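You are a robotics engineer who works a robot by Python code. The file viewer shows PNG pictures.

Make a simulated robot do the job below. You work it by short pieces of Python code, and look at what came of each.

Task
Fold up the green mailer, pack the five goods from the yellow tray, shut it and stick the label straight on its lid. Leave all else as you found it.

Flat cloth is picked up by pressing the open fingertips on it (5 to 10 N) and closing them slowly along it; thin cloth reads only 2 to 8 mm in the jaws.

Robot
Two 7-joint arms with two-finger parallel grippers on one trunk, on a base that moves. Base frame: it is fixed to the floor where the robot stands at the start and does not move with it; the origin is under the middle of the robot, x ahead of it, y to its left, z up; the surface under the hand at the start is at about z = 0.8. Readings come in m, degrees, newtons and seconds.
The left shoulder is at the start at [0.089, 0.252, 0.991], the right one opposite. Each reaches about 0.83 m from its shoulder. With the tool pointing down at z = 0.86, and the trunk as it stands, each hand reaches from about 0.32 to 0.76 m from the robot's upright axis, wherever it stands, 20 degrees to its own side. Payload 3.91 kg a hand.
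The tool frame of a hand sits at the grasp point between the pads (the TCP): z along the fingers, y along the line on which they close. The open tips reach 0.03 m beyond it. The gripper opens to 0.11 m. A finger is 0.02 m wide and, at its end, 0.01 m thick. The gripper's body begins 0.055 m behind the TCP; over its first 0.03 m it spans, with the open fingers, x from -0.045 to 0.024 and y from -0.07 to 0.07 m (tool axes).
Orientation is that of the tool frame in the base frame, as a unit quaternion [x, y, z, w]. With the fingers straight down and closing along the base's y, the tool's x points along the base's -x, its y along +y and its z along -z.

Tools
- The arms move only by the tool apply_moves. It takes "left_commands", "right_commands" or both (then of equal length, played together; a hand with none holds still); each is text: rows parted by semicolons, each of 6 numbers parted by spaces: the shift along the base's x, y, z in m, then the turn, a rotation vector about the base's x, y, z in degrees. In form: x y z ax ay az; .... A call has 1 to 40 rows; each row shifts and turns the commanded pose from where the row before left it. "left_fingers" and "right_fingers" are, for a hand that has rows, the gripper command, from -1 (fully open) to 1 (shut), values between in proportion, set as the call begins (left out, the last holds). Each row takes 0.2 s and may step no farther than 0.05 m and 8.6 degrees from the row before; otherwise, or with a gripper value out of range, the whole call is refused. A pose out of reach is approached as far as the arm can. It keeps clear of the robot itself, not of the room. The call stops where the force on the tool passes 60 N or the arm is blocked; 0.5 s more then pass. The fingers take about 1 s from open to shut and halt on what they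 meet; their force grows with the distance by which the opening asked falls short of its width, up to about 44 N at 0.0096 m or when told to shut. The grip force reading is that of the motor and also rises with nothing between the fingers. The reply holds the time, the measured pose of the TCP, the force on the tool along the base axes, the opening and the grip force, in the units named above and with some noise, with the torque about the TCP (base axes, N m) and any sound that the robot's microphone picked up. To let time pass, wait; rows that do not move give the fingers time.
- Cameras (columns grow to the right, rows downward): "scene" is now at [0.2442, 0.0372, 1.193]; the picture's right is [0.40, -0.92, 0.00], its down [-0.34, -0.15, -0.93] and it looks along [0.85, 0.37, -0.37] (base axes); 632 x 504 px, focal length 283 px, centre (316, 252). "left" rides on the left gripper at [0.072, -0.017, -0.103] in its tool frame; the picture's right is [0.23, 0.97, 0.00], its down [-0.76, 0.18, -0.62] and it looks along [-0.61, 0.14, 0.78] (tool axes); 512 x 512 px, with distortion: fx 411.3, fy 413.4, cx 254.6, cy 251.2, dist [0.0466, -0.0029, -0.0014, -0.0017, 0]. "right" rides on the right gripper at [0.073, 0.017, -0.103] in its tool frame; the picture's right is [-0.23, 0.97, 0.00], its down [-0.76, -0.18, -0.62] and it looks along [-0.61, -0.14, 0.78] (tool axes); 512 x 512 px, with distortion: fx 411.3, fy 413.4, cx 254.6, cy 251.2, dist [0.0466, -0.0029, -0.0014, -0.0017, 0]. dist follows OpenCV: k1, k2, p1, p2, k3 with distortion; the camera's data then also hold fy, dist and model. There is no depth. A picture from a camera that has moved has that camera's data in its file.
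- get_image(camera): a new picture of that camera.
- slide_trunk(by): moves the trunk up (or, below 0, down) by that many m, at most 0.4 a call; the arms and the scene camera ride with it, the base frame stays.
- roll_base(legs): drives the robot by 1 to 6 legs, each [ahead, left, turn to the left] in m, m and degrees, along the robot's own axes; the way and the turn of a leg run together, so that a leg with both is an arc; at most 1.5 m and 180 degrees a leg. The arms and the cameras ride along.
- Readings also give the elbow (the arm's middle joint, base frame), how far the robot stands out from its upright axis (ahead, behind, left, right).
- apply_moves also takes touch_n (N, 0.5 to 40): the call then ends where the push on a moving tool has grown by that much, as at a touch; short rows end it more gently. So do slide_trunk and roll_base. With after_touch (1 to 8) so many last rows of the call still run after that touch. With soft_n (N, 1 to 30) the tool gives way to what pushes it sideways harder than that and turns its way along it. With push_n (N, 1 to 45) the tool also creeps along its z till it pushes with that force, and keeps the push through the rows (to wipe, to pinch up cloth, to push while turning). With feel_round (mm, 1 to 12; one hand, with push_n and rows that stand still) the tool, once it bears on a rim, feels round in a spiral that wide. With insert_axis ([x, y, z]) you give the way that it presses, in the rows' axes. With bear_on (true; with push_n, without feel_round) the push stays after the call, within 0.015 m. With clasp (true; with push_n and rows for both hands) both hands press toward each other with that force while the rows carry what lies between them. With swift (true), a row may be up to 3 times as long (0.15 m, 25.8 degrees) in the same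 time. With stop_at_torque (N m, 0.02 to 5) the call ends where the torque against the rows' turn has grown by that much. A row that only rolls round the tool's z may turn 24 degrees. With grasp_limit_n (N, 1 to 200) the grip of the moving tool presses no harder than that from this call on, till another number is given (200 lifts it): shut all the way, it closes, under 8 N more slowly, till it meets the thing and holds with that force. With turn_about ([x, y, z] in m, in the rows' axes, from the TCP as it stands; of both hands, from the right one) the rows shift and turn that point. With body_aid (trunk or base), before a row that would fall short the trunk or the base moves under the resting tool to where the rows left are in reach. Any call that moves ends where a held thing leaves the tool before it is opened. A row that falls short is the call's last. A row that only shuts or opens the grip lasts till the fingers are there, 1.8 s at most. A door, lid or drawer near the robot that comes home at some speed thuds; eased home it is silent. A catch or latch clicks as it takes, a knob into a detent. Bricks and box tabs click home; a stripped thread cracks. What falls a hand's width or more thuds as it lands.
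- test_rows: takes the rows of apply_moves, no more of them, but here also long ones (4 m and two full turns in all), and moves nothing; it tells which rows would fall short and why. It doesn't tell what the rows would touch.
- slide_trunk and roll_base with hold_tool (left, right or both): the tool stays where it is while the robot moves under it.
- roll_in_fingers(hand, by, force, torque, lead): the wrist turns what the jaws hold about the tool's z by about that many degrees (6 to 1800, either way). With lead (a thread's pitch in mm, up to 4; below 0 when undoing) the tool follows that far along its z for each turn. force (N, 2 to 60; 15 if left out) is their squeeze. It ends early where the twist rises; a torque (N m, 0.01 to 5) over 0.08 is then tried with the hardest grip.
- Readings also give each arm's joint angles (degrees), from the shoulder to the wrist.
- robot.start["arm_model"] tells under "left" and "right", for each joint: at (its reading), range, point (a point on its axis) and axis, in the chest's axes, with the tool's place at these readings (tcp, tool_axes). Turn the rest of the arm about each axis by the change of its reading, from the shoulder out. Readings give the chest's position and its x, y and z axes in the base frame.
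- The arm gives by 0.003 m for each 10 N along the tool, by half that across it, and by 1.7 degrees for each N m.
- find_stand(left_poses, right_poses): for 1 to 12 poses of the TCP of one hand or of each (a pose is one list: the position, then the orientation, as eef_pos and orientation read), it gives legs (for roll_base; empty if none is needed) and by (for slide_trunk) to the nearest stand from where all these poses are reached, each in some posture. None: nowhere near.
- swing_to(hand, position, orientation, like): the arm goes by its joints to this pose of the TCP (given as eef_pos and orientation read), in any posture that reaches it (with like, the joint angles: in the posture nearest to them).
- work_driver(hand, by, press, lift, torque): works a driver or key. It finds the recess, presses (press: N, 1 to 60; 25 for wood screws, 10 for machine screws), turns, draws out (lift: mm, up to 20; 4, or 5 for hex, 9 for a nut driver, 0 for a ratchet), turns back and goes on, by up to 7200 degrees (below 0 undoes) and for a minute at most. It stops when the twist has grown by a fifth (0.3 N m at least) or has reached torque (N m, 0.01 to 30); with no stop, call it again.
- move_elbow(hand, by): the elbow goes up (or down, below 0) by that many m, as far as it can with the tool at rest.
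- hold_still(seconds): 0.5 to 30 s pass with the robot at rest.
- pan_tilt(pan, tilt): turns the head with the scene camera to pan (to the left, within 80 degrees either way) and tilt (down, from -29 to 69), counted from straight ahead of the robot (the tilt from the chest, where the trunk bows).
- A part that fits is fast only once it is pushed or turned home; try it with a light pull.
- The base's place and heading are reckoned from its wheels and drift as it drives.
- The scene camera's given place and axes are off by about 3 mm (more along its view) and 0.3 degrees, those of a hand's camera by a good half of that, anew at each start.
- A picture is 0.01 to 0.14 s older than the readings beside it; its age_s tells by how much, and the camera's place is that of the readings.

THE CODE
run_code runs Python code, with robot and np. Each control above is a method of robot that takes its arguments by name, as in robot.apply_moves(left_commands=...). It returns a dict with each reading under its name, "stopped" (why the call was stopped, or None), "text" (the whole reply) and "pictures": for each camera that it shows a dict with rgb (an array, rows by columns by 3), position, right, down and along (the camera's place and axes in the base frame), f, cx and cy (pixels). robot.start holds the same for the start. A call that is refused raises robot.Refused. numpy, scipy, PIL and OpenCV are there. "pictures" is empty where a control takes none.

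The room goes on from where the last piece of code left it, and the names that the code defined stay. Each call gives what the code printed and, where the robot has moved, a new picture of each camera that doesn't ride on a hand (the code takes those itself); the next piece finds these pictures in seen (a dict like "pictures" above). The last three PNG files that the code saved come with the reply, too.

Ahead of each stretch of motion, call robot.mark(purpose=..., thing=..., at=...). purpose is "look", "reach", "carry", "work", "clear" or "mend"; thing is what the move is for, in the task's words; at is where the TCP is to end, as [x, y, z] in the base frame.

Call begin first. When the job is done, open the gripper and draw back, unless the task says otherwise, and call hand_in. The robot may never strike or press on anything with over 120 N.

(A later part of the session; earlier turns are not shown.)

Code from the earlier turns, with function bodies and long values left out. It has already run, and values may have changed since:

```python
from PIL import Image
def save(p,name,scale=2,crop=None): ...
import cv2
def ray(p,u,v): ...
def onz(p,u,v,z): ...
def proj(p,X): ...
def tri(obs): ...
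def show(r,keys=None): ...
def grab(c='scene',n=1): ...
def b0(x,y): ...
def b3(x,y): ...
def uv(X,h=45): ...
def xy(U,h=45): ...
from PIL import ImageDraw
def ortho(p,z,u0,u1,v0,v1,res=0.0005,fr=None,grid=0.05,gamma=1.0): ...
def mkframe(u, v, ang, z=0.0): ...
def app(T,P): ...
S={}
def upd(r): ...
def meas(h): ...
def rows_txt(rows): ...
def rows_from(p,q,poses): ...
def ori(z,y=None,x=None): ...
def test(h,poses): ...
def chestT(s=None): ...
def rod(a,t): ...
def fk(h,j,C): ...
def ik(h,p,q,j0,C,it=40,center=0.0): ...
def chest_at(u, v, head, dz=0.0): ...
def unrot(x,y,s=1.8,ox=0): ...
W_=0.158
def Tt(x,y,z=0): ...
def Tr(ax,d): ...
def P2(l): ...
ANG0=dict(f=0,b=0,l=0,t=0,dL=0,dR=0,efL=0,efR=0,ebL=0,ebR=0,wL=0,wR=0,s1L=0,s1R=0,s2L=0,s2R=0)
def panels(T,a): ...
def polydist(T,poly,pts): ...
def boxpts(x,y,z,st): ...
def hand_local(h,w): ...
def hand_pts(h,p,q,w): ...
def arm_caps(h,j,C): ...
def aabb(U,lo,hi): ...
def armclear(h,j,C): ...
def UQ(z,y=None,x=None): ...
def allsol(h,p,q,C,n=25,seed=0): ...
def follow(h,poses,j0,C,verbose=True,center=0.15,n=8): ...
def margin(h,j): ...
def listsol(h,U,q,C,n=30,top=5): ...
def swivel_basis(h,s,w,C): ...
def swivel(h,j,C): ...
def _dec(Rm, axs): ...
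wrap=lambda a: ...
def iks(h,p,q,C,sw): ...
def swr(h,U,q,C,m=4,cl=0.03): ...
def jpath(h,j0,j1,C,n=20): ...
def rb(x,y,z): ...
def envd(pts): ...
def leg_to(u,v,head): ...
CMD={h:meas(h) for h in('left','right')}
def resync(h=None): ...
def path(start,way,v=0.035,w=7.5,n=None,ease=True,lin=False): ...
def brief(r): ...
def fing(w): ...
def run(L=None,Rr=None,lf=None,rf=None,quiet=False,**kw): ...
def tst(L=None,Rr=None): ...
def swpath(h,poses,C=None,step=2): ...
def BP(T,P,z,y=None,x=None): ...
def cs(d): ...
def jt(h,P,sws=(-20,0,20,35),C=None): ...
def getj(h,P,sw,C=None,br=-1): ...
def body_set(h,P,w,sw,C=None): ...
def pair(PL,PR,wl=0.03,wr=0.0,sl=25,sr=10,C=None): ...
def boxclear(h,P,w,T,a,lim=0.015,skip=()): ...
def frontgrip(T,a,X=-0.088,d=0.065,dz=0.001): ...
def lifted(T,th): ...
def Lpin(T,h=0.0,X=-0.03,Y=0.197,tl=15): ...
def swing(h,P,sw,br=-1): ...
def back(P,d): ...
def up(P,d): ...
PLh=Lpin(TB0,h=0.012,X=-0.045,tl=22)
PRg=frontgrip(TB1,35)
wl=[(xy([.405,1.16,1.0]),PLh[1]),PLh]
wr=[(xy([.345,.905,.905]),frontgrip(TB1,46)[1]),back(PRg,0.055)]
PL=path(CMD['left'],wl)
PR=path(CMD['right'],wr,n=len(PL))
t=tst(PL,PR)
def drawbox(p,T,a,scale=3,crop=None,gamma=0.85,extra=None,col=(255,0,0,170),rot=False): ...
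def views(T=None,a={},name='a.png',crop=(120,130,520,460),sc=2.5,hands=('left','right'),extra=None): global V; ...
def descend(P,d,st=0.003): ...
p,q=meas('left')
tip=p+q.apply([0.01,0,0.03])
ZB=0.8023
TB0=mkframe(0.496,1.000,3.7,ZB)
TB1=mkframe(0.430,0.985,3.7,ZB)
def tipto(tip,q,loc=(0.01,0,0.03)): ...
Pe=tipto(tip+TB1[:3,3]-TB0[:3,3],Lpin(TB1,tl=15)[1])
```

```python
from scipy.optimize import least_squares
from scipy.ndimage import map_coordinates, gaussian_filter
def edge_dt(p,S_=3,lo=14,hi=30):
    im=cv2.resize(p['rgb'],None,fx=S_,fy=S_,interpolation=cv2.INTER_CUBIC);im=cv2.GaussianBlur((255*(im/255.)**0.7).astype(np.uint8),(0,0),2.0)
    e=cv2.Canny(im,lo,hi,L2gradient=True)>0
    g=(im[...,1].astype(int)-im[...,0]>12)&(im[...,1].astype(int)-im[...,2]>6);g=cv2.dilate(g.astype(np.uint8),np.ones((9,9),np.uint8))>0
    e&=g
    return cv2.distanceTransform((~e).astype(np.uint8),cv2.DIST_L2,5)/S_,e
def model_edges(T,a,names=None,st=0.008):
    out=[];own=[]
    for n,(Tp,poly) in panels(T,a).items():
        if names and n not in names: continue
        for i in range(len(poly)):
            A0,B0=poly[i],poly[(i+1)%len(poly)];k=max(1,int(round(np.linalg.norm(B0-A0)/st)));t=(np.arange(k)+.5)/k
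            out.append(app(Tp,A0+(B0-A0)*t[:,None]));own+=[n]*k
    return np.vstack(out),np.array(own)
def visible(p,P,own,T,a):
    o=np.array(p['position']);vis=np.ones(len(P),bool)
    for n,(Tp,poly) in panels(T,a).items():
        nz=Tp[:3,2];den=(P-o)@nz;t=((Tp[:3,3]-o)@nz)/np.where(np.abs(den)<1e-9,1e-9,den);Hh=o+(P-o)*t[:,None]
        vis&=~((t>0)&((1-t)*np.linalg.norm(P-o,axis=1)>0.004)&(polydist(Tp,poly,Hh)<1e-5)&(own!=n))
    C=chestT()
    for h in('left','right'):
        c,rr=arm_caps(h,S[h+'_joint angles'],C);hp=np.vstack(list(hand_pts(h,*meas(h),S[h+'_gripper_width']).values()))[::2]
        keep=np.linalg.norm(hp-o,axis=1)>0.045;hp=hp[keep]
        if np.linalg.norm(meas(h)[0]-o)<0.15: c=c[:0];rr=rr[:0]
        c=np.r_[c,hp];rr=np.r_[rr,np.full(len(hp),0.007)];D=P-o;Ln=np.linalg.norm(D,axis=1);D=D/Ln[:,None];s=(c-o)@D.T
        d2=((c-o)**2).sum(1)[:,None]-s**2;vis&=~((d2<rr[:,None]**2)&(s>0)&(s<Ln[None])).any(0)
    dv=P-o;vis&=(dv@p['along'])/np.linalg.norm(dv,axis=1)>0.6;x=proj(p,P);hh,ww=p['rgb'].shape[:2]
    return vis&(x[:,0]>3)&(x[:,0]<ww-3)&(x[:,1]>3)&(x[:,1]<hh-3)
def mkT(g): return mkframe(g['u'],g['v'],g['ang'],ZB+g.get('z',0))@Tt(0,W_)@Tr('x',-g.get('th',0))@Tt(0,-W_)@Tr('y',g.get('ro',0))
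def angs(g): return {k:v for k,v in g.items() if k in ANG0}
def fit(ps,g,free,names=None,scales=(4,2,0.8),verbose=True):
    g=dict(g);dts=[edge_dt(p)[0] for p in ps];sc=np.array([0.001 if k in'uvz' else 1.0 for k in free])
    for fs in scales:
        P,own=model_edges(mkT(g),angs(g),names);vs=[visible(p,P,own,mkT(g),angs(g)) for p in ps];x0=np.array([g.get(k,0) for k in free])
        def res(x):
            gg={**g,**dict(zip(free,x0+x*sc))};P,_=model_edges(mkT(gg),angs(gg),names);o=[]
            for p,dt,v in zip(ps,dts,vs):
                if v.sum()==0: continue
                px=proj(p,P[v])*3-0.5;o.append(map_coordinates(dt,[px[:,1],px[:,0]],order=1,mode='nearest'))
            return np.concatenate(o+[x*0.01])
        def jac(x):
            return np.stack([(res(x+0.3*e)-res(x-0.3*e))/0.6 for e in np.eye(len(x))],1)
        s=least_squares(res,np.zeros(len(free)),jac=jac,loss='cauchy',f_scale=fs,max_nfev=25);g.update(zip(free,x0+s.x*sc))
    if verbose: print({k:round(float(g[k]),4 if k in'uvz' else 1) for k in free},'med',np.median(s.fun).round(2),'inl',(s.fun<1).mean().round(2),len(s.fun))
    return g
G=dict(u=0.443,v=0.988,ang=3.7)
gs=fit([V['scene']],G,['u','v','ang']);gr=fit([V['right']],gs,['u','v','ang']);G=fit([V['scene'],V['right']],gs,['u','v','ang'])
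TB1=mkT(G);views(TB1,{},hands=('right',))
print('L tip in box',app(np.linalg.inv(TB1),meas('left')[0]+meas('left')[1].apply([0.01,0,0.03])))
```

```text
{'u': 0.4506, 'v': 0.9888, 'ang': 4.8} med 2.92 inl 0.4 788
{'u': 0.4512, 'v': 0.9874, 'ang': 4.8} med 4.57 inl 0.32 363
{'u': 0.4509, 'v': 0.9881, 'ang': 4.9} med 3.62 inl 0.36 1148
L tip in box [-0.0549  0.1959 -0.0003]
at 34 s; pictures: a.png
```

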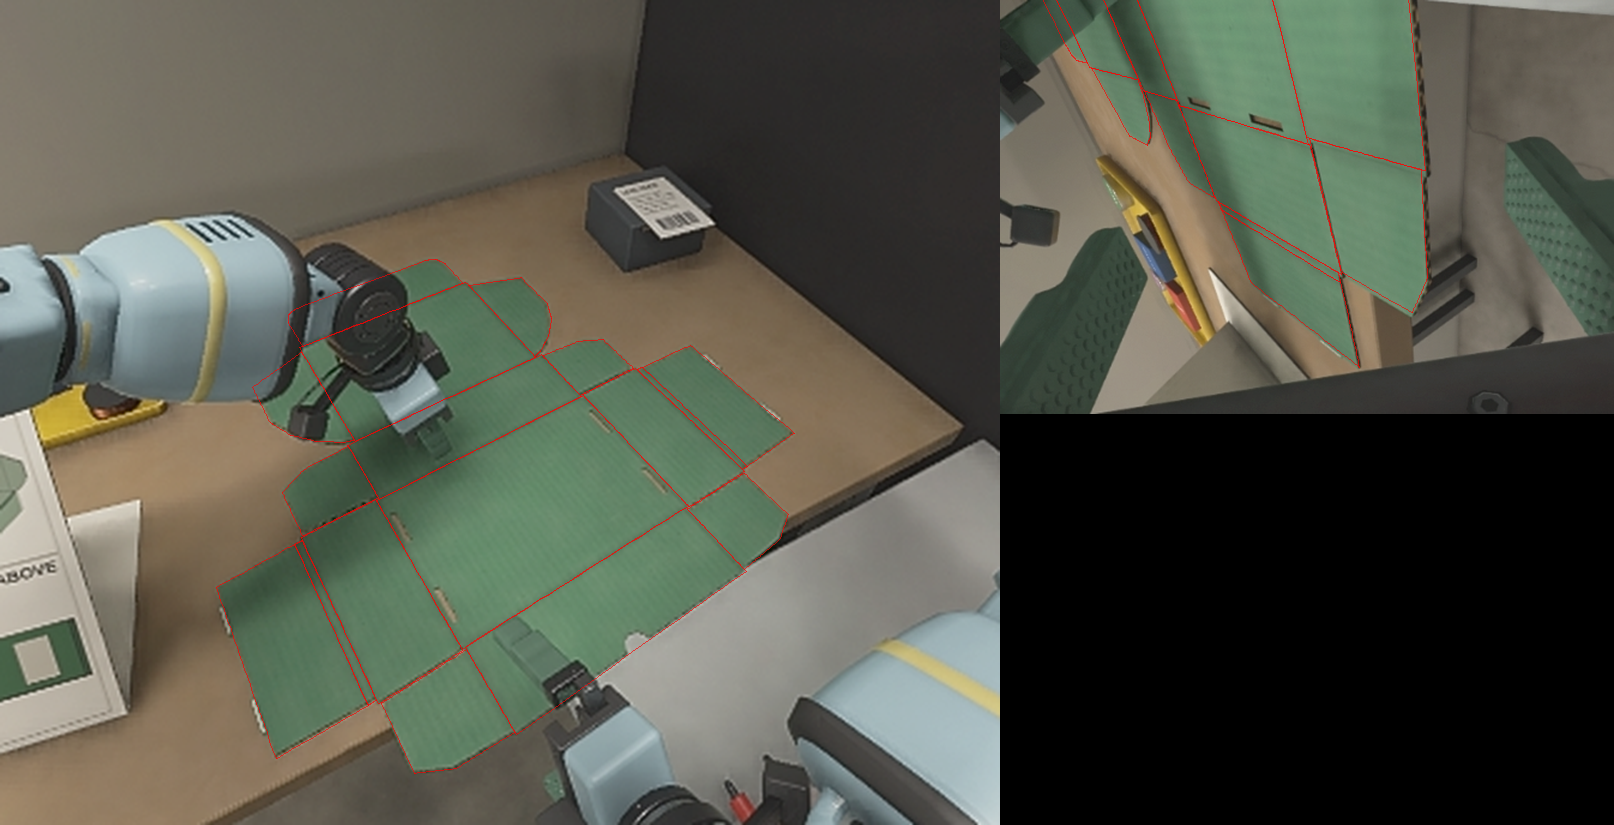

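```python
print('grey edge',uv(onz(V['right'],(1430-1000)/1.2,2/1.2,0.8015)),uv(onz(V['right'],(1610-1000)/1.2,15/1.2,0.8015)))
GX=-0.096
def frontgrip(T,a,X=None,d=0.065,dz=0.0005):
    c,s=cs(a);return BP(T,[GX if X is None else X,-d*c,d*s+dz],[0,c,-s],x=[1,0,0])
PRg=frontgrip(TB1,35)
PR=path(CMD['right'],[back(PRg,0.025),PRg],v=0.015)
for P in PR: print(uv(P[0]).round(3),boxclear('right',P,0.11,TB1,{},0.014))
print(tst(Rr=PR))
```

```text
grey edge [0.3895 0.9025 0.8015] [0.389  0.8538 0.8015]
[0.352 0.886 0.867] []
[0.358 0.896 0.861] []
[0.361 0.906 0.855] ['fp-front 13', 'fp-grey 12']
[0.362 0.915 0.848] ['fp-front 13', 'fp-grey 10']
[0.361 0.923 0.843] ['fp-front 13', 'fp-grey 11', 'body-grey 12']
[0.36  0.927 0.84 ] ['fp-front 13', 'fp-grey 11', 'body-grey 11']
every row is in reach
at 34 s; pictures: scene
```

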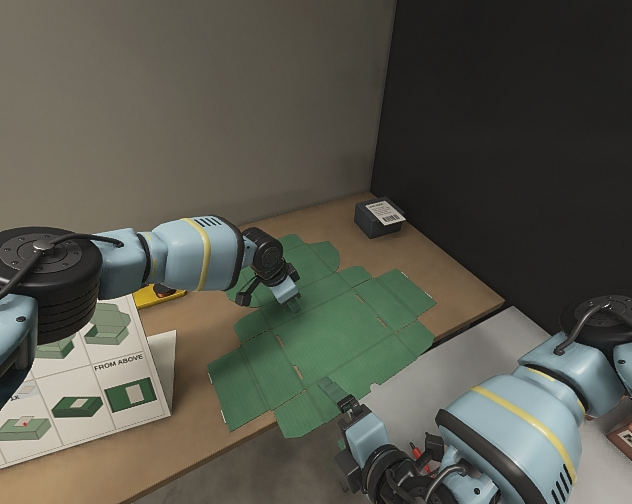

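```python
robot.mark(purpose="reach",thing="green mailer: front wall",at=list(PRg[0]))
r=run(Rr=PR,quiet=True)
r=run(Rr=[CMD['right']],rf=1.0,grasp_limit_n=30)
G['f']=35;views(TB1,angs(G))
```

```text
t=40.1 stopped=None
 l [0.3798 1.1784 0.8352] dcmd [-1.3 -0.3  1.6] 0.5deg F(uv) [ 1.9 -0.9 12.2] T(uv) [-0.1  -0.04  0.02] w 0.0348 ff 0.0 | j [ 107.   10. -119.   60.  106.  -48.  -15.] sw 25 card 0.050
 r [0.36   0.9296 0.8405] dcmd [0.2 2.7 0.4] 1.3deg F(uv) [-0.   6.4  1. ] T(uv) [0.55 0.   0.03] w 0.0026 ff 43.9 | j [  92.   26. -127.  127.  -12.  -75.   16.] sw 8 bons 0.071
 EXTRA: right joints allow a turn about the tool's z of: [260.0, -210.0] chest z 1.199
at 40 s; pictures: scene, a.png
```

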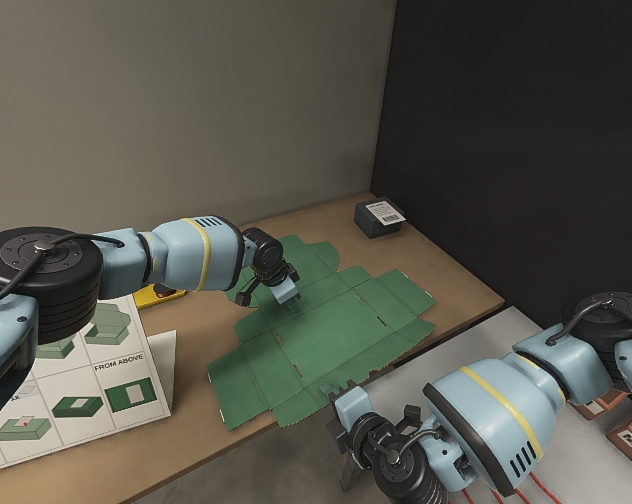

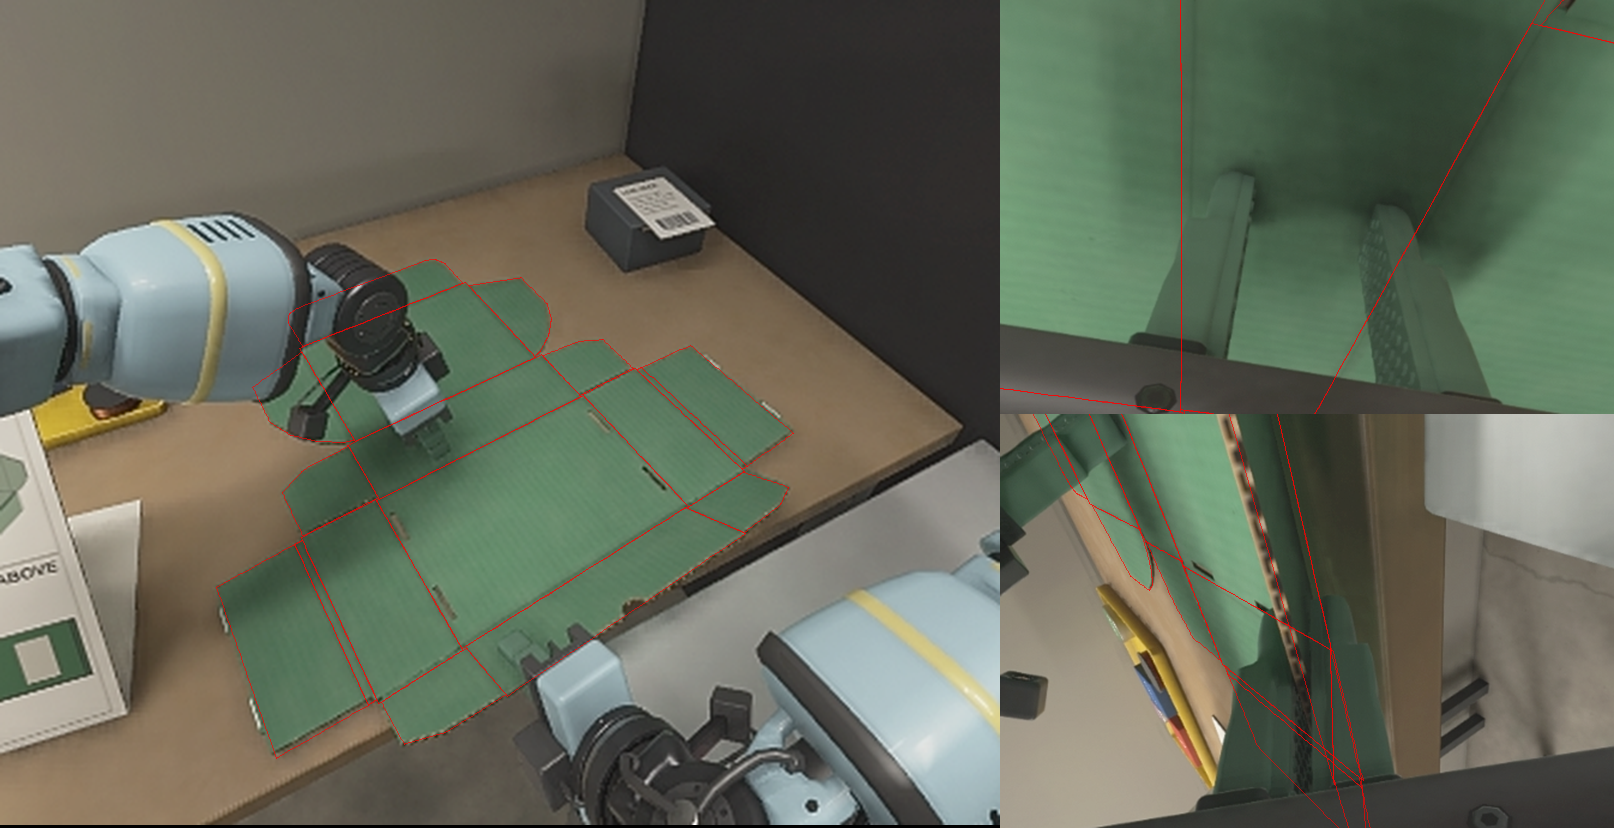

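```python
g=fit([V['scene'],V['right']],G,['f','th','u','v'])
save(V['right'],'a.png',4,(130,0,400,330))
T=mkT(g);F=panels(T,angs(g))['front'][0];print('TCP in wall frame',app(np.linalg.inv(F),meas('right')[0]),'tool z',F[:3,:3].T@meas('right')[1].apply([0,0,1]))
for th,f in((20,38),(30,38),(35,38),(40,38),(45,35)):
    Tl=lifted(TB1,th);P=frontgrip(Tl,f);print(th,f,pair(meas('left'),P),boxclear('left',meas('left'),0.035,Tl,dict(b=th,f=f),0.03,skip=('back','lid')))
for th,f in((45,38),(60,38),(75,30),(90,10),(105,-15),(120,-35),(130,-50)):
    P=frontgrip(lifted(TB1,th),f);print(th,f,swr('right',uv(P[0]),P[1],chestT()),uv(P[0]).round(3))
```

```text
{'f': 32.3, 'th': 0.3, 'u': 0.4505, 'v': 0.9912} med 1.91 inl 0.41 977
TCP in wall frame [-0.0954 -0.0654  0.0026] tool z [-0.0008  0.9998 -0.0201]
20 38 (0.125, True, True) ['fm-base 10', 'fp-wood 2', 'fm-wood 2']
30 38 (0.085, True, True) ['fm-base 10', 'fp-wood 2', 'fm-wood 2']
35 38 (0.065, True, True) ['fm-base 10', 'fp-wood 2', 'fm-wood 2']
40 38 (0.045, True, True) ['fm-base 10', 'fp-wood 2', 'fm-wood 2']
45 35 (0.031, True, True) ['fm-base 10', 'fp-wood 2', 'fm-wood 2']
45 38 .......###|#|######.... [0.352 1.019 0.979]
60 38 ........##|#|######.... [0.348 1.068 1.004]
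75 30 .........#|#|#####..... [0.344 1.114 1.018]
90 10 ..........|.|.......... [0.341 1.149 1.024]
105 -15 ..........|.|.......... [0.338 1.179 1.02 ]
120 -35 ..........|.|.......... [0.336 1.211 1.004]
130 -50 ..........|.|.......... [0.334 1.228 0.987]
at 40 s; pictures: a.png
```

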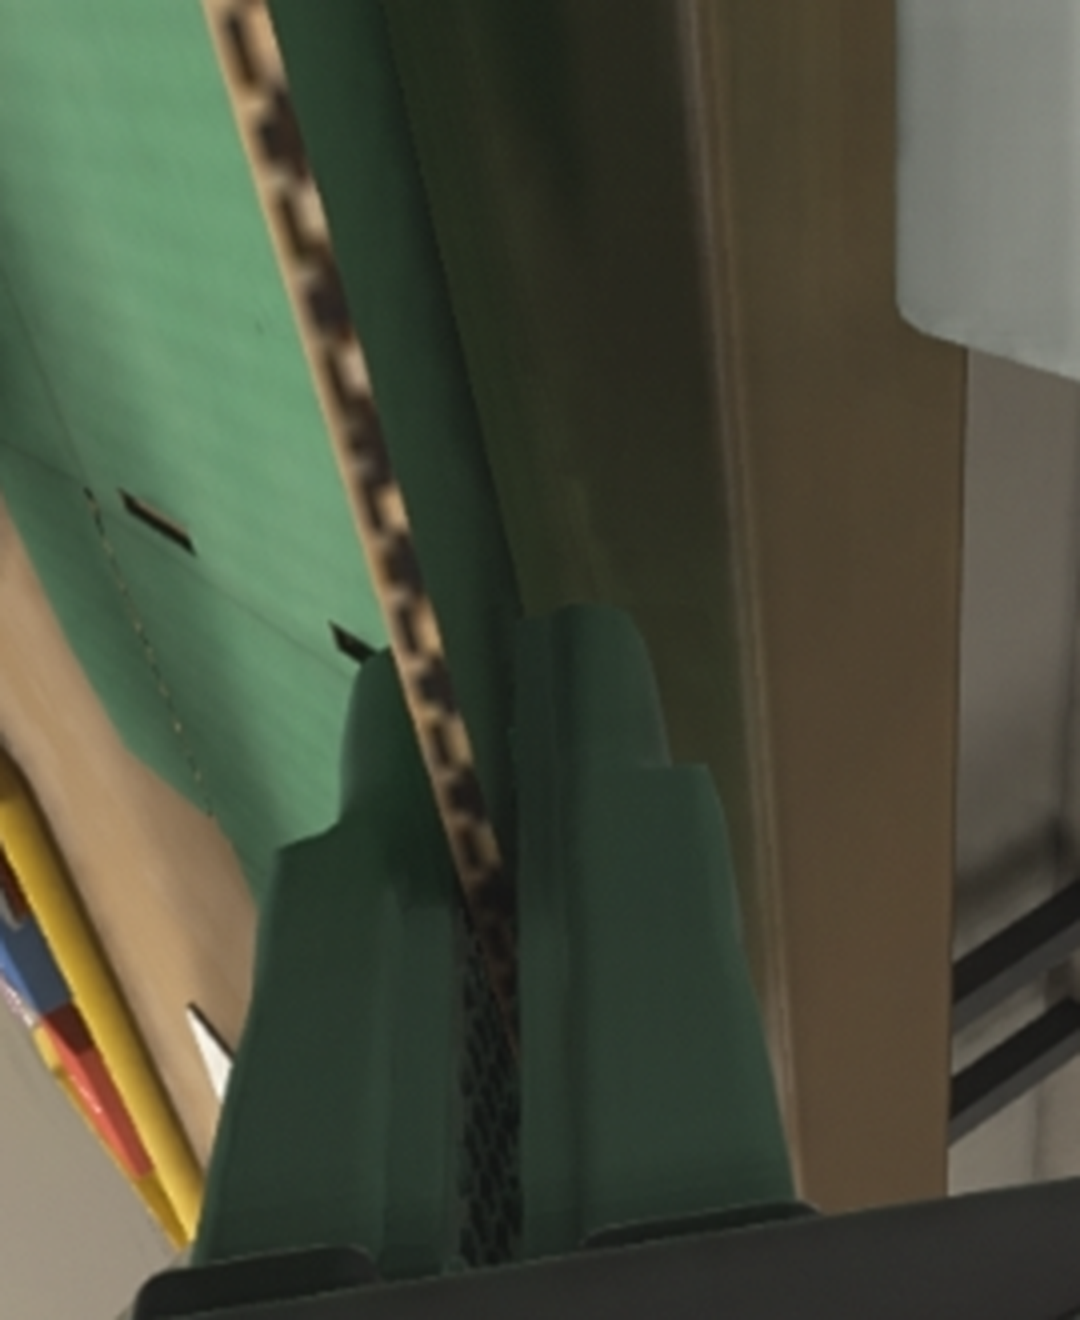

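```python
ZB=0.8016
G=dict(u=0.4507,v=0.990,ang=4.9,f=33);TB1=mkT(G)
def frontgrip(T,a,X=None,d=0.065,dz=0.0):
    c,s=cs(a);return BP(T,[GX if X is None else X,-d*c,d*s+dz],[0,c,-s],x=[1,0,0])
def armbox(h,P,sw,T,a):
    j=getj(h,P,sw);c,rr=arm_caps(h,j,chestT());d={n:(polydist(Tp,poly,c)-rr).min() for n,(Tp,poly) in panels(T,a).items()};k=min(d,key=d.get);return k,round(d[k],3),armclear(h,j,chestT())
L0=meas('left');DR=np.array(xy([0.0,-0.095,0]))
def shifted(T,d): T=T.copy();T[:3,3]+=d;return T
for k,th,tool in((0,0,35),(.25,15,45),(.5,30,52),(.75,45,55),(1,60,57),(1,66,58),(1,70,58),(1,75,58)):
    Tl=lifted(shifted(TB1,DR*k),th);P=frontgrip(Tl,tool-th);PL_=(L0[0]+DR*k,L0[1]);a=dict(b=th,f=tool-th)
    print(th,pair(PL_,P),boxclear('left',PL_,0.035,Tl,a,0.03,skip=('back','lid','base')),armbox('left',PL_,25,Tl,a),swr('right',uv(P[0]),P[1],chestT()),getj('right',P,10).round(0))
TB2=shifted(TB1,DR)
for th,f in((68,35),(80,25),(90,15),(105,0),(120,-20),(130,-35)):
    P=frontgrip(lifted(TB2,th),f);print(th,f,swr('right',uv(P[0]),P[1],chestT()),uv(P[0]).round(3))
```

```text
0 (0.164, True, True) ['fp-wood 2', 'fm-wood 2'] ('back', np.float64(0.162), ('card', np.float64(0.05))) kkkkkk####|#|###....... [  94.   25. -128.  128.  -11.  -75.   18.]
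15 (0.145, True, True) ['fp-wood 2', 'fm-wood 2'] ('back', np.float64(0.162), ('card', np.float64(0.056))) kkkkkk####|#|####...... [ 102.   26. -122.  136.   11.  -76.   11.]
30 (0.125, True, True) ['fp-wood 2', 'fm-wood 2'] ('base', np.float64(0.151), ('card', np.float64(0.063))) kkkkk#####|#|#####..... [ 109.   26. -114.  139.   30.  -76.    6.]
45 (0.098, True, True) ['fp-wood 2', 'fm-wood 2'] ('base', np.float64(0.124), ('card', np.float64(0.072))) .....#####|#|######.... [ 114.   26. -109.  139.   42.  -76.    3.]
60 (0.07, True, True) ['body-base 18', 'fp-wood 2', 'fm-wood 2'] ('front', np.float64(0.085), ('card', np.float64(0.081))) ......####|#|#######... [ 117.   26. -104.  137.   51.  -75.   -1.]
66 (0.059, True, True) ['body-base 9', 'body-wL 28', 'fp-wood 2', 'fm-wood 2'] ('front', np.float64(0.069), ('card', np.float64(0.081))) ......####|#|#######... [ 118.   25. -103.  134.   55.  -74.   -4.]
70 (0.051, True, True) ['body-base 3', 'body-front 27', 'body-wL 24', 'fp-wood 2', 'fm-wood 2'] ('front', np.float64(0.058), ('card', np.float64(0.081))) ......####|#|#######... [ 118.   25. -102.  132.   56.  -74.   -5.]
75 (0.037, True, True) ['body-base 0', 'body-front 14', 'body-efL 27', 'body-wL 17', 'cam-wL 22', 'cam-sL 29', 'fp-wood 2', 'fm-wood 2'] ('front', np.float64(0.045), ('card', np.float64(0.081))) ......####|#|#######... [ 118.   24. -101.  129.   58.  -73.   -7.]
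68 35 .........#|#|######.... [0.345 1.    1.011]
80 25 .........#|#|######.... [0.342 1.034 1.02 ]
90 15 .........#|#|######.... [0.34  1.061 1.022]
105 0 .........#|#|#####..... [0.337 1.102 1.017]
120 -20 .......###|#|###....... [0.334 1.134 1.002]
130 -35 .......###|#|###....... [0.332 1.151 0.987]
at 40 s; pictures: none, as the robot has not moved
```

```python
def creaseM(h='right',d=0.065):
    p,q=meas(h);F=np.array(S[h+'_contact_force']);Tq=np.array(S[h+'_ft_torque']);r_=q.apply([0,0,d]);return (Tq-np.cross(r_,F))@q.apply([1,0,0])
Lc0=CMD['left']
def stage(k):
    th=60*k;tool=np.interp(k,[0,.25,.5,.75,1],[35,46,54,59,62]);return (Lc0[0]+DR*k,Lc0[1]),frontgrip(lifted(shifted(TB1,DR*k),th),tool-th),th,tool
ks=[.04,.11,.19,.28,.37,.45,.5]
robot.mark(purpose="work",thing="green mailer: fold the back wall",at=list(stage(1)[1][0]))
r=run([stage(k)[0] for k in ks],[stage(k)[1] for k in ks]);print('M',creaseM())
k=.5;Tl=lifted(shifted(TB1,DR*k),30);views(Tl,dict(b=30,f=24),hands=('right',))
```

```text
t=42.0 stopped=None
 l [0.3789 1.1325 0.8345] dcmd [-2.2  1.3  0.9] 0.6deg F(uv) [ 0.6  0.4 13.4] T(uv) [-0.16 -0.    0.07] w 0.0348 ff 0.0 | j [ 110.   11. -122.   73.  100.  -44.   -2.] sw 27 card 0.064
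 r [0.3587 0.9186 0.9301] dcmd [ 2.2  1.3 -3.1] 0.4deg F(uv) [ 0.8  5.2 -4. ] T(uv) [ 0.24 -0.08  0.05] w 0.0026 ff 27.5 | j [ 111.   26. -115.  138.   33.  -74.    6.] sw 12 bons 0.141
 EXTRA: left joints allow a turn about the tool's z of: [170.0, -180.0] | right joints allow a turn about the tool's z of: [260.0, -230.0] chest z 1.198
M 0.11644682693674689
at 42 s; pictures: scene, a.png
```

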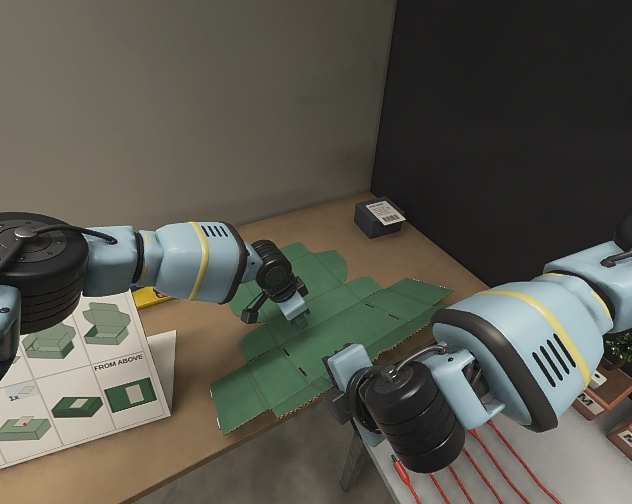

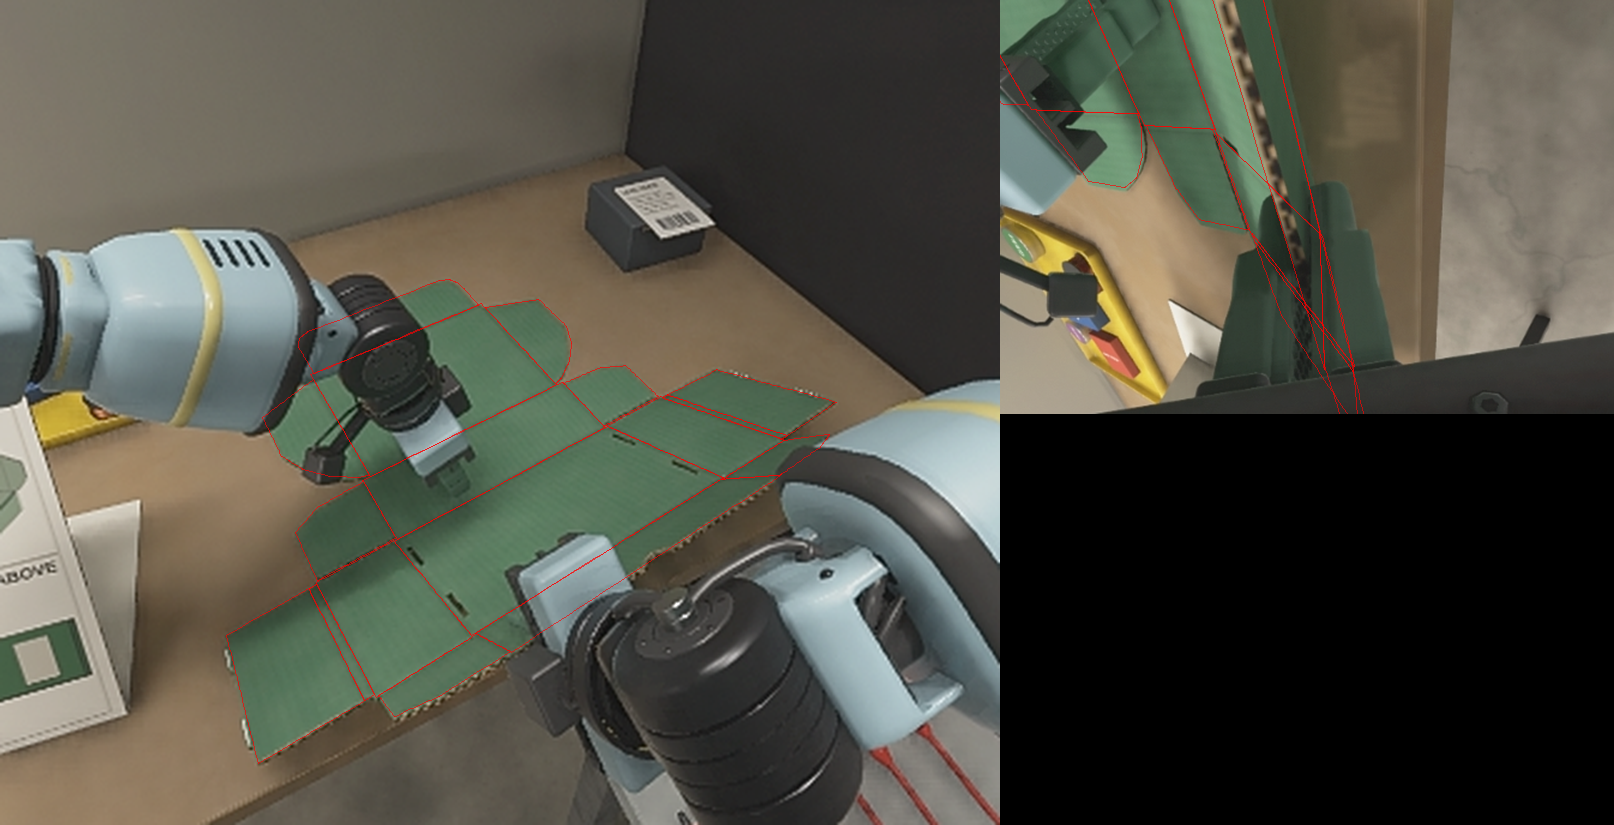

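```python
ks=[.54,.62,.71,.80,.89,.96,1.0]
r=run([stage(k)[0] for k in ks],[stage(k)[1] for k in ks]);print('M',creaseM())
Tl=lifted(TB2,60);views(Tl,dict(b=60,f=2),hands=('right',))
# left hand's way out
Lx=CMD['left']
qL=UQ([0.15,0.05,-1],x=[-1,0,0])
wl=[up(Lx,0.10),(xy([.32,1.09,1.04]),Lx[1]),(xy([.17,1.04,1.10]),qL)]
PLout=path(Lx,wl)
for P in PLout[::2]: print(uv(P[0]).round(3),pair(P,CMD['right']),boxclear('left',P,0.035,Tl,dict(b=60,f=2),0.03),swr('left',uv(P[0]),P[1],chestT()))
for th,f in((60,30),(75,28),(90,15),(105,0),(115,-15)): print(th,pair(PLout[-1],frontgrip(lifted(TB2,th),f)),boxclear('left',PLout[-1],0.035,lifted(TB2,th),dict(b=th,f=f),0.05))
```

```text
t=43.8 stopped=None
 l [0.3781 1.0872 0.8354] dcmd [-3.   3.5  1.8] 0.6deg F(uv) [-0.9  2.1 13.8] T(uv) [-0.16  0.03 -0.02] w 0.0348 ff 0.1 | j [ 112.   11. -123.   83.   92.  -43.   11.] sw 27 card 0.082
 r [0.3495 0.9371 0.9924] dcmd [-1.5  2.  -3.4] 0.4deg F(uv) [ 1.5  1.1 -6.6] T(uv) [-0.25 -0.16 -0.12] w 0.0026 ff 26.2 | j [ 122.   24. -106.  133.   61.  -71.   -3.] sw 14 wall 0.167
 EXTRA: left joints allow a turn about the tool's z of: [180.0, -160.0] | right joints allow a turn about the tool's z of: [210.0, -210.0] chest z 1.198
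M -0.11411461538076728
[0.381 1.084 0.85 ] (0.063, True, True) ['fm-base 16', 'body-base 25', 'fp-back 17', 'fm-back 17', 'fp-lid 19', 'fp-wood 17', 'fm-wood 17'] ##########|#|#####.....
[0.381 1.084 0.913] (0.061, True, True) [] ..########|#|#####.....
[0.371 1.086 0.972] (0.057, True, True) [] .....#####|#|#####.....
[0.333 1.09  1.027] (0.065, True, True) [] ......####|#|#####.....
[0.292 1.085 1.061] (0.077, True, True) [] .......###|#|#####.....
[0.238 1.068 1.087] (0.083, True, True) [] .......###|#|#####.....
[0.182 1.045 1.099] (0.105, True, True) [] ........##|#|###.......
60 (0.09, True, True) []
75 (0.083, True, True) []
90 (0.08, True, True) []
105 (0.084, True, True) []
115 (0.085, True, True) []
at 44 s; pictures: scene, a.png
```

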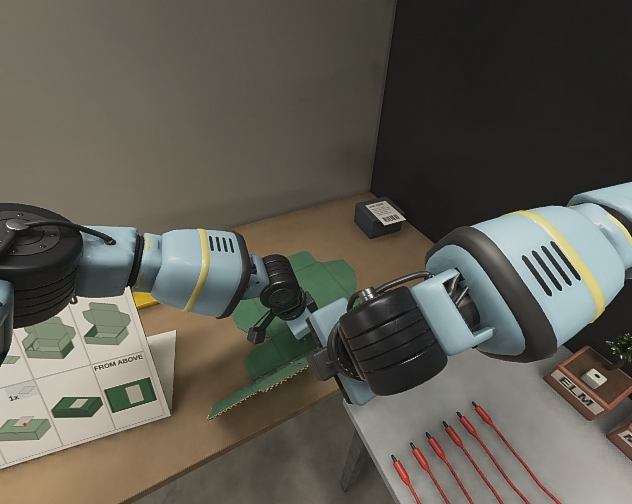

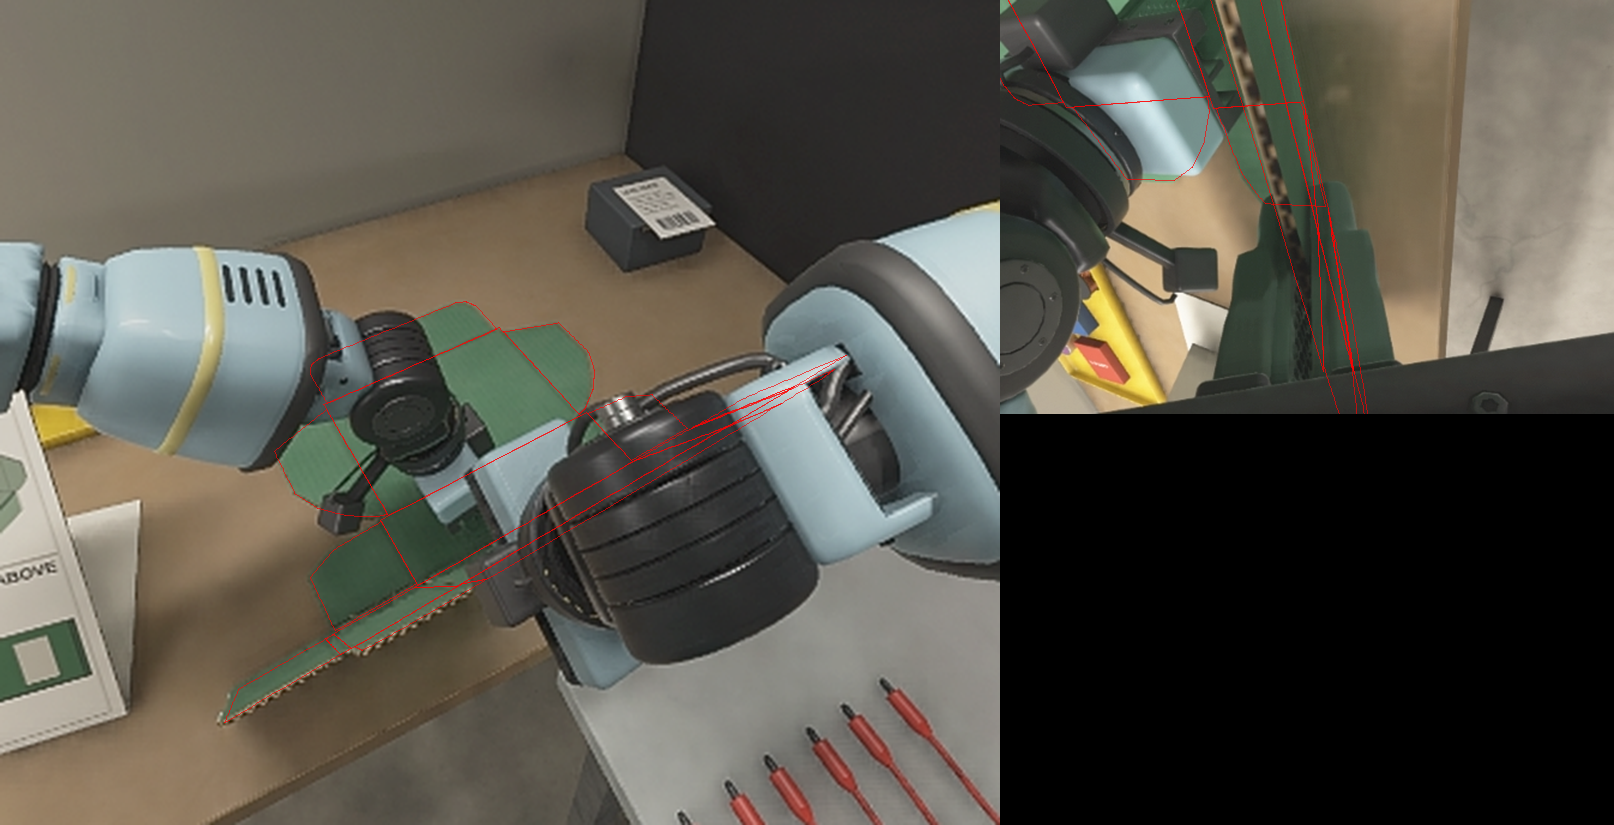

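```python
qL=UQ([0.15,0.08,-1],x=[-0.85,-0.5,0])
wl=[up(Lx,0.10),(xy([.31,1.085,1.03]),Lx[1]),(xy([.165,1.0,1.07]),qL)]
PLout=path(Lx,wl,v=0.04)
for P in PLout[3::2]: print(uv(P[0]).round(3),pair(P,CMD['right']),boxclear('left',P,0.035,Tl,dict(b=60,f=2),0.04),swr('left',uv(P[0]),P[1],chestT()))
print([pair(PLout[-1],frontgrip(lifted(TB2,th),f))[0] for th,f in((60,30),(75,28),(90,15),(105,0),(115,-15))])
t=tst(PLout);print(t)
if t.startswith('every'):
    robot.mark(purpose="clear",thing="green mailer",at=list(PLout[-1][0]))
    r=run(PLout,lf=1.0,grasp_limit_n=30);print('M',creaseM())
    views(Tl,dict(b=60,f=2))
```

```text
[0.374 1.085 0.961] (0.056, True, True) [] ....######|#|#####.....
[0.321 1.087 1.022] (0.063, True, True) [] ......####|#|#####.....
[0.269 1.069 1.05 ] (0.062, True, True) [] .......###|#|#####.....
[0.204 1.029 1.067] (0.068, True, True) [] ........##|#|####......
[0.165 1.    1.07 ] (0.085, True, True) [] ........##|#|###X......
[0.074, 0.077, 0.091, 0.109, 0.114]
every row is in reach
t=46.7 stopped=None
 l [0.1631 1.0013 1.0615] dcmd [-1.9  1.3 -8.5] 0.8deg F(uv) [ 0.1 -0.1  0.4] T(uv) [0.01 0.02 0.05] w 0.0002 ff 0.0 | j [ 148.   47. -118.  136.  102.  -67.   48.] sw 22 card 0.231
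 r [0.3482 0.9375 0.9961] dcmd [-2.7  2.4  0.3] 0.2deg F(uv) [ 0.5  0.4 -0.8] T(uv) [ 0.06  0.   -0.01] w 0.0026 ff 26.5 | j [ 122.   24. -106.  133.   61.  -71.   -3.] sw 14 wall 0.167
 EXTRA: left joints allow a turn about the tool's z of: [220.0, -130.0] chest z 1.197
M 0.0630081579321233
at 47 s; pictures: scene, a.png
```

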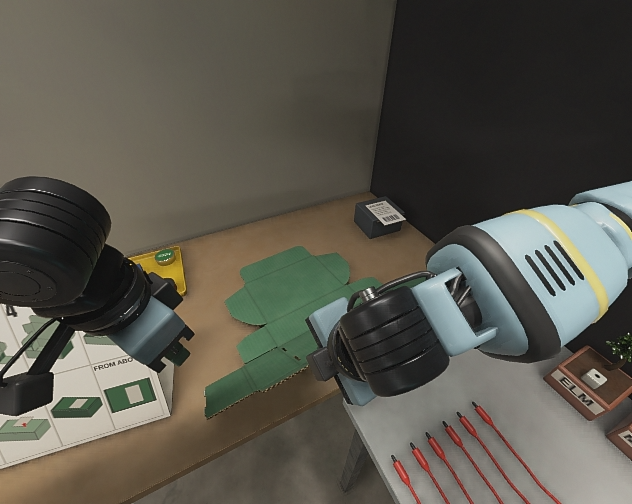

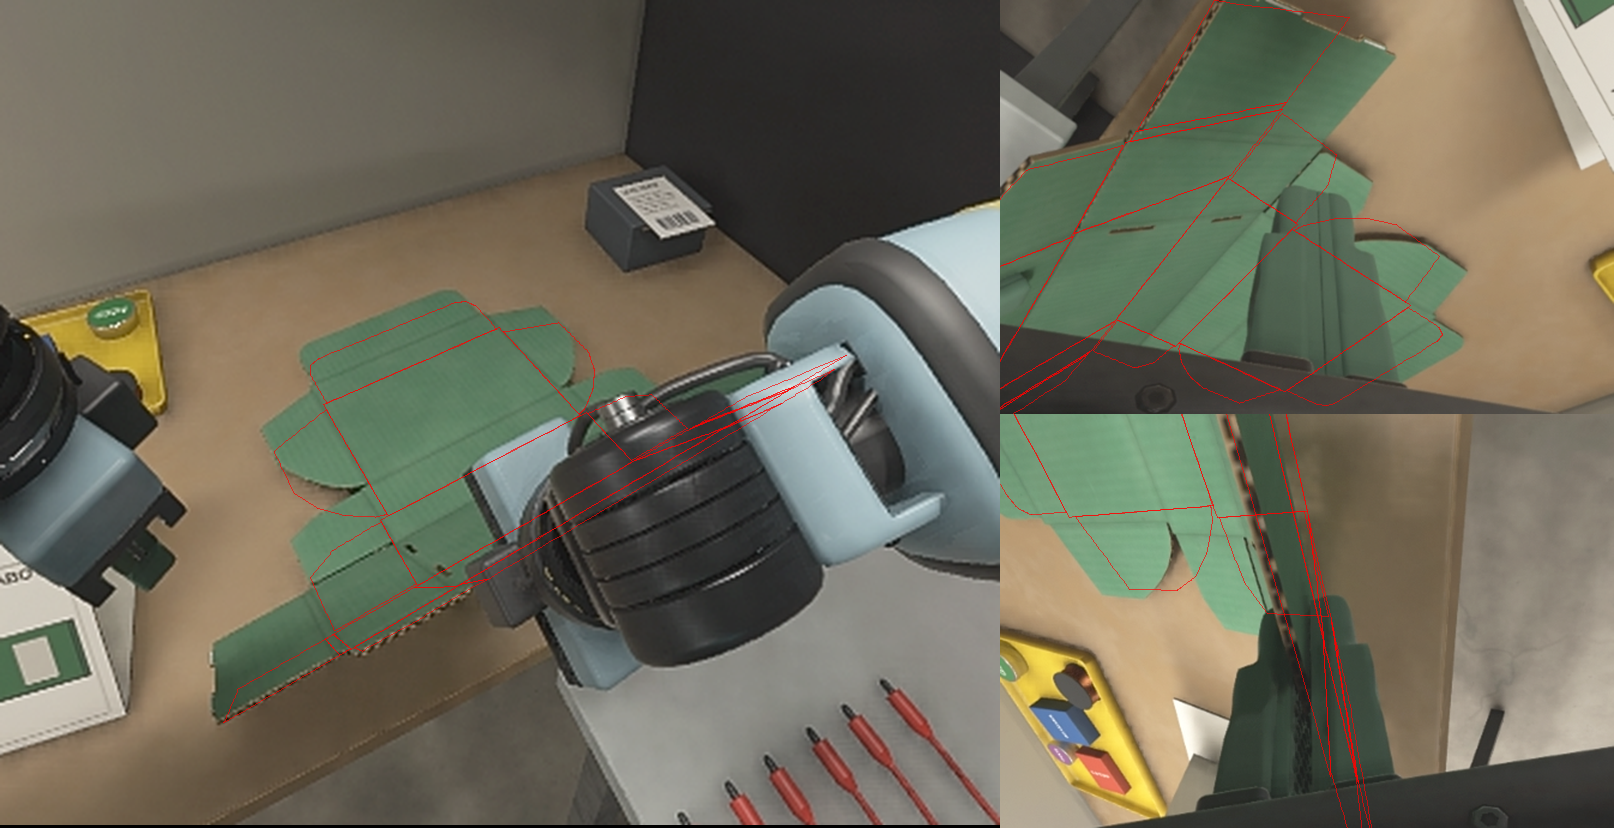

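```python
resync('left')
def fromgrip(f,h='right',X=None,d=0.0654):
    """box frame from the held front wall and front angle f"""
    p,q=meas(h);Rw=q.as_matrix()@np.array([[1,0,0],[0,0,-1],[0,1,0.]]).T.T
    Rw=np.c_[q.apply([1,0,0]),q.apply([0,0,1]),-q.apply([0,1,0])]
    F=np.eye(4);F[:3,:3]=Rw;F[:3,3]=p-Rw@np.array([GX if X is None else X,-d,0]);return F@Tr('x',f)
def gfromT(T):
    ex=T[:3,0];ang=np.degrees(np.arctan2(ex[1],ex[0]))+45;th=-np.degrees(np.arcsin(T[2,1])) if T[2,2]>0 else 180+np.degrees(np.arcsin(T[2,1]))
    Bp=app(T,[0,W_,0]);o=uv(Bp-mkframe(0,0,ang)[:3,1]*W_);return dict(u=o[0],v=o[1],ang=ang,th=th,z=Bp[2]-ZB)
g=gfromT(fromgrip(14));g.update(f=14,b=42,l=3);print(g)
g=fit([V['scene'],V['left'],V['right']],g,['u','v','z','ang','th','b','l','f'],scales=(8,4,2,1))
views(mkT(g),angs(g))
```

```text
{'u': np.float64(0.44522599132500174), 'v': np.float64(0.9242666348195363), 'ang': np.float64(4.877007185587537), 'th': np.float64(47.94889032979453), 'z': np.float64(0.01922544457714115), 'f': 14, 'b': 42, 'l': 3}
{'u': 0.4431, 'v': 0.9291, 'z': 0.0219, 'ang': 4.9, 'th': 44.8, 'b': 36.1, 'l': 5.4, 'f': 17.2} med 3.1 inl 0.35 947
at 47 s; pictures: a.png
```

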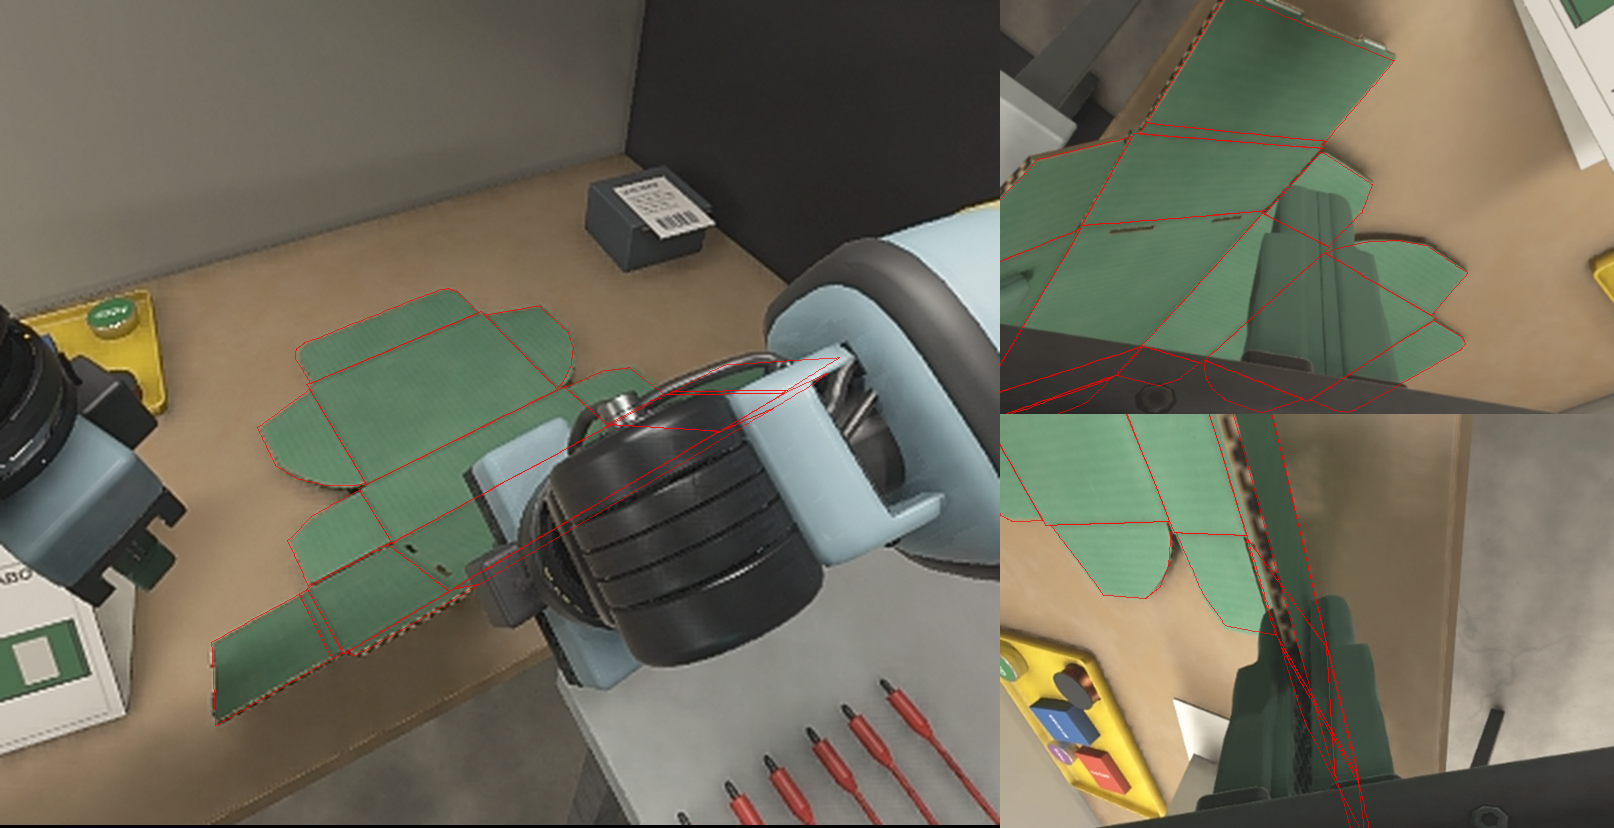

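```python
TB3=mkframe(0.452,0.845,4.9,ZB)
def arcpose(T,th,tool,inn=0.0):
    P=frontgrip(lifted(T,th),tool-th,d=0.0654);return (P[0]+lifted(T,th)[:3,1]*inn,P[1])
print('B line v',uv(app(TB3,[[-.274,W_,0],[-.096,W_,0],[.274,W_,0]]))[:,1])
way=[arcpose(TB3,55,97),arcpose(TB3,63,107,0.001),arcpose(TB3,73,113,0.002),arcpose(TB3,84,114,0.0025)]
PR=path(CMD['right'],way,v=0.02,w=6)
for P in PR[::2]+[PR[-1]]: print(uv(P[0]).round(3),pair(CMD['left'],P)[0],swr('right',uv(P[0]),P[1],chestT()))
for th,tool in((100,114),(115,113),(130,111),(138,112)):
    P=arcpose(TB3,th,tool);print(th,swr('right',uv(P[0]),P[1],chestT()),boxclear('right',P,0,lifted(TB3,th),dict(b=th,f=tool-th),0.03,skip=('front','efL','base')))
t=tst(Rr=PR);print(t)
if t.startswith('every'):
    robot.mark(purpose="work",thing="green mailer: fold the back wall",at=list(PR[-1][0]))
    r=run(Rr=PR);print('M',creaseM())
    V={c:grab(c,2) for c in('scene','left','right')}
    g=gfromT(fromgrip(30));g.update(f=30,b=84,l=0)
    g=fit([V['scene'],V['left'],V['right']],g,['u','v','z','ang','th','b','l','f'],scales=(8,4,2,1));views(mkT(g),angs(g))
```

```text
B line v [0.979  0.9942 1.0258]
[0.351 0.93  0.996] 0.085 .......###|#|#######...
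[0.35  0.917 0.996] 0.08 ........##|#|#######...
[0.35  0.912 0.996] 0.076 ........##|#|#######...
[0.35  0.912 0.996] 0.077 ........##|#|#######...
[0.347 0.949 1.006] 0.075 .........#|#|#######...
[0.344 0.985 1.013] 0.075 ..........|#|######....
[0.342 1.005 1.016] 0.075 ..........|#|######....
[0.342 1.005 1.016] 0.075 ..........|#|######....
100 ..........|#|######.... []
115 ..........|#|####...... []
130 ..........|.|.......... []
138 ..........|.|.......... []
every row is in reach
t=49.8 stopped=None
 l [0.1641 1.0016 1.062 ] dcmd [1.1 0.4 0.5] 0.2deg F(uv) [0.4 0.  0.4] T(uv) [-0.    0.01  0.01] w 0.0002 ff 0.0 | j [ 148.   47. -118.  136.  102.  -67.   48.] sw 21 card 0.232
 r [0.3412 1.0061 1.0134] dcmd [-0.8  1.6 -2.6] 0.4deg F(uv) [-0.5 -0.1  0.6] T(uv) [ 0.26  0.04 -0.07] w 0.0026 ff 26.5 | j [ 119.    2. -101.   76.  117.  -99.  -47.] sw 13 card 0.229
 EXTRA: right joints allow a turn about the tool's z of: [210.0, -130.0] chest z 1.197
M 0.28157774625902415
{'u': 0.4534, 'v': 0.8608, 'z': 0.0555, 'ang': 8.4, 'th': 82.4, 'b': 34.9, 'l': 141.3, 'f': 38.9} med 6.73 inl 0.18 981
at 50 s; pictures: scene, a.png
```

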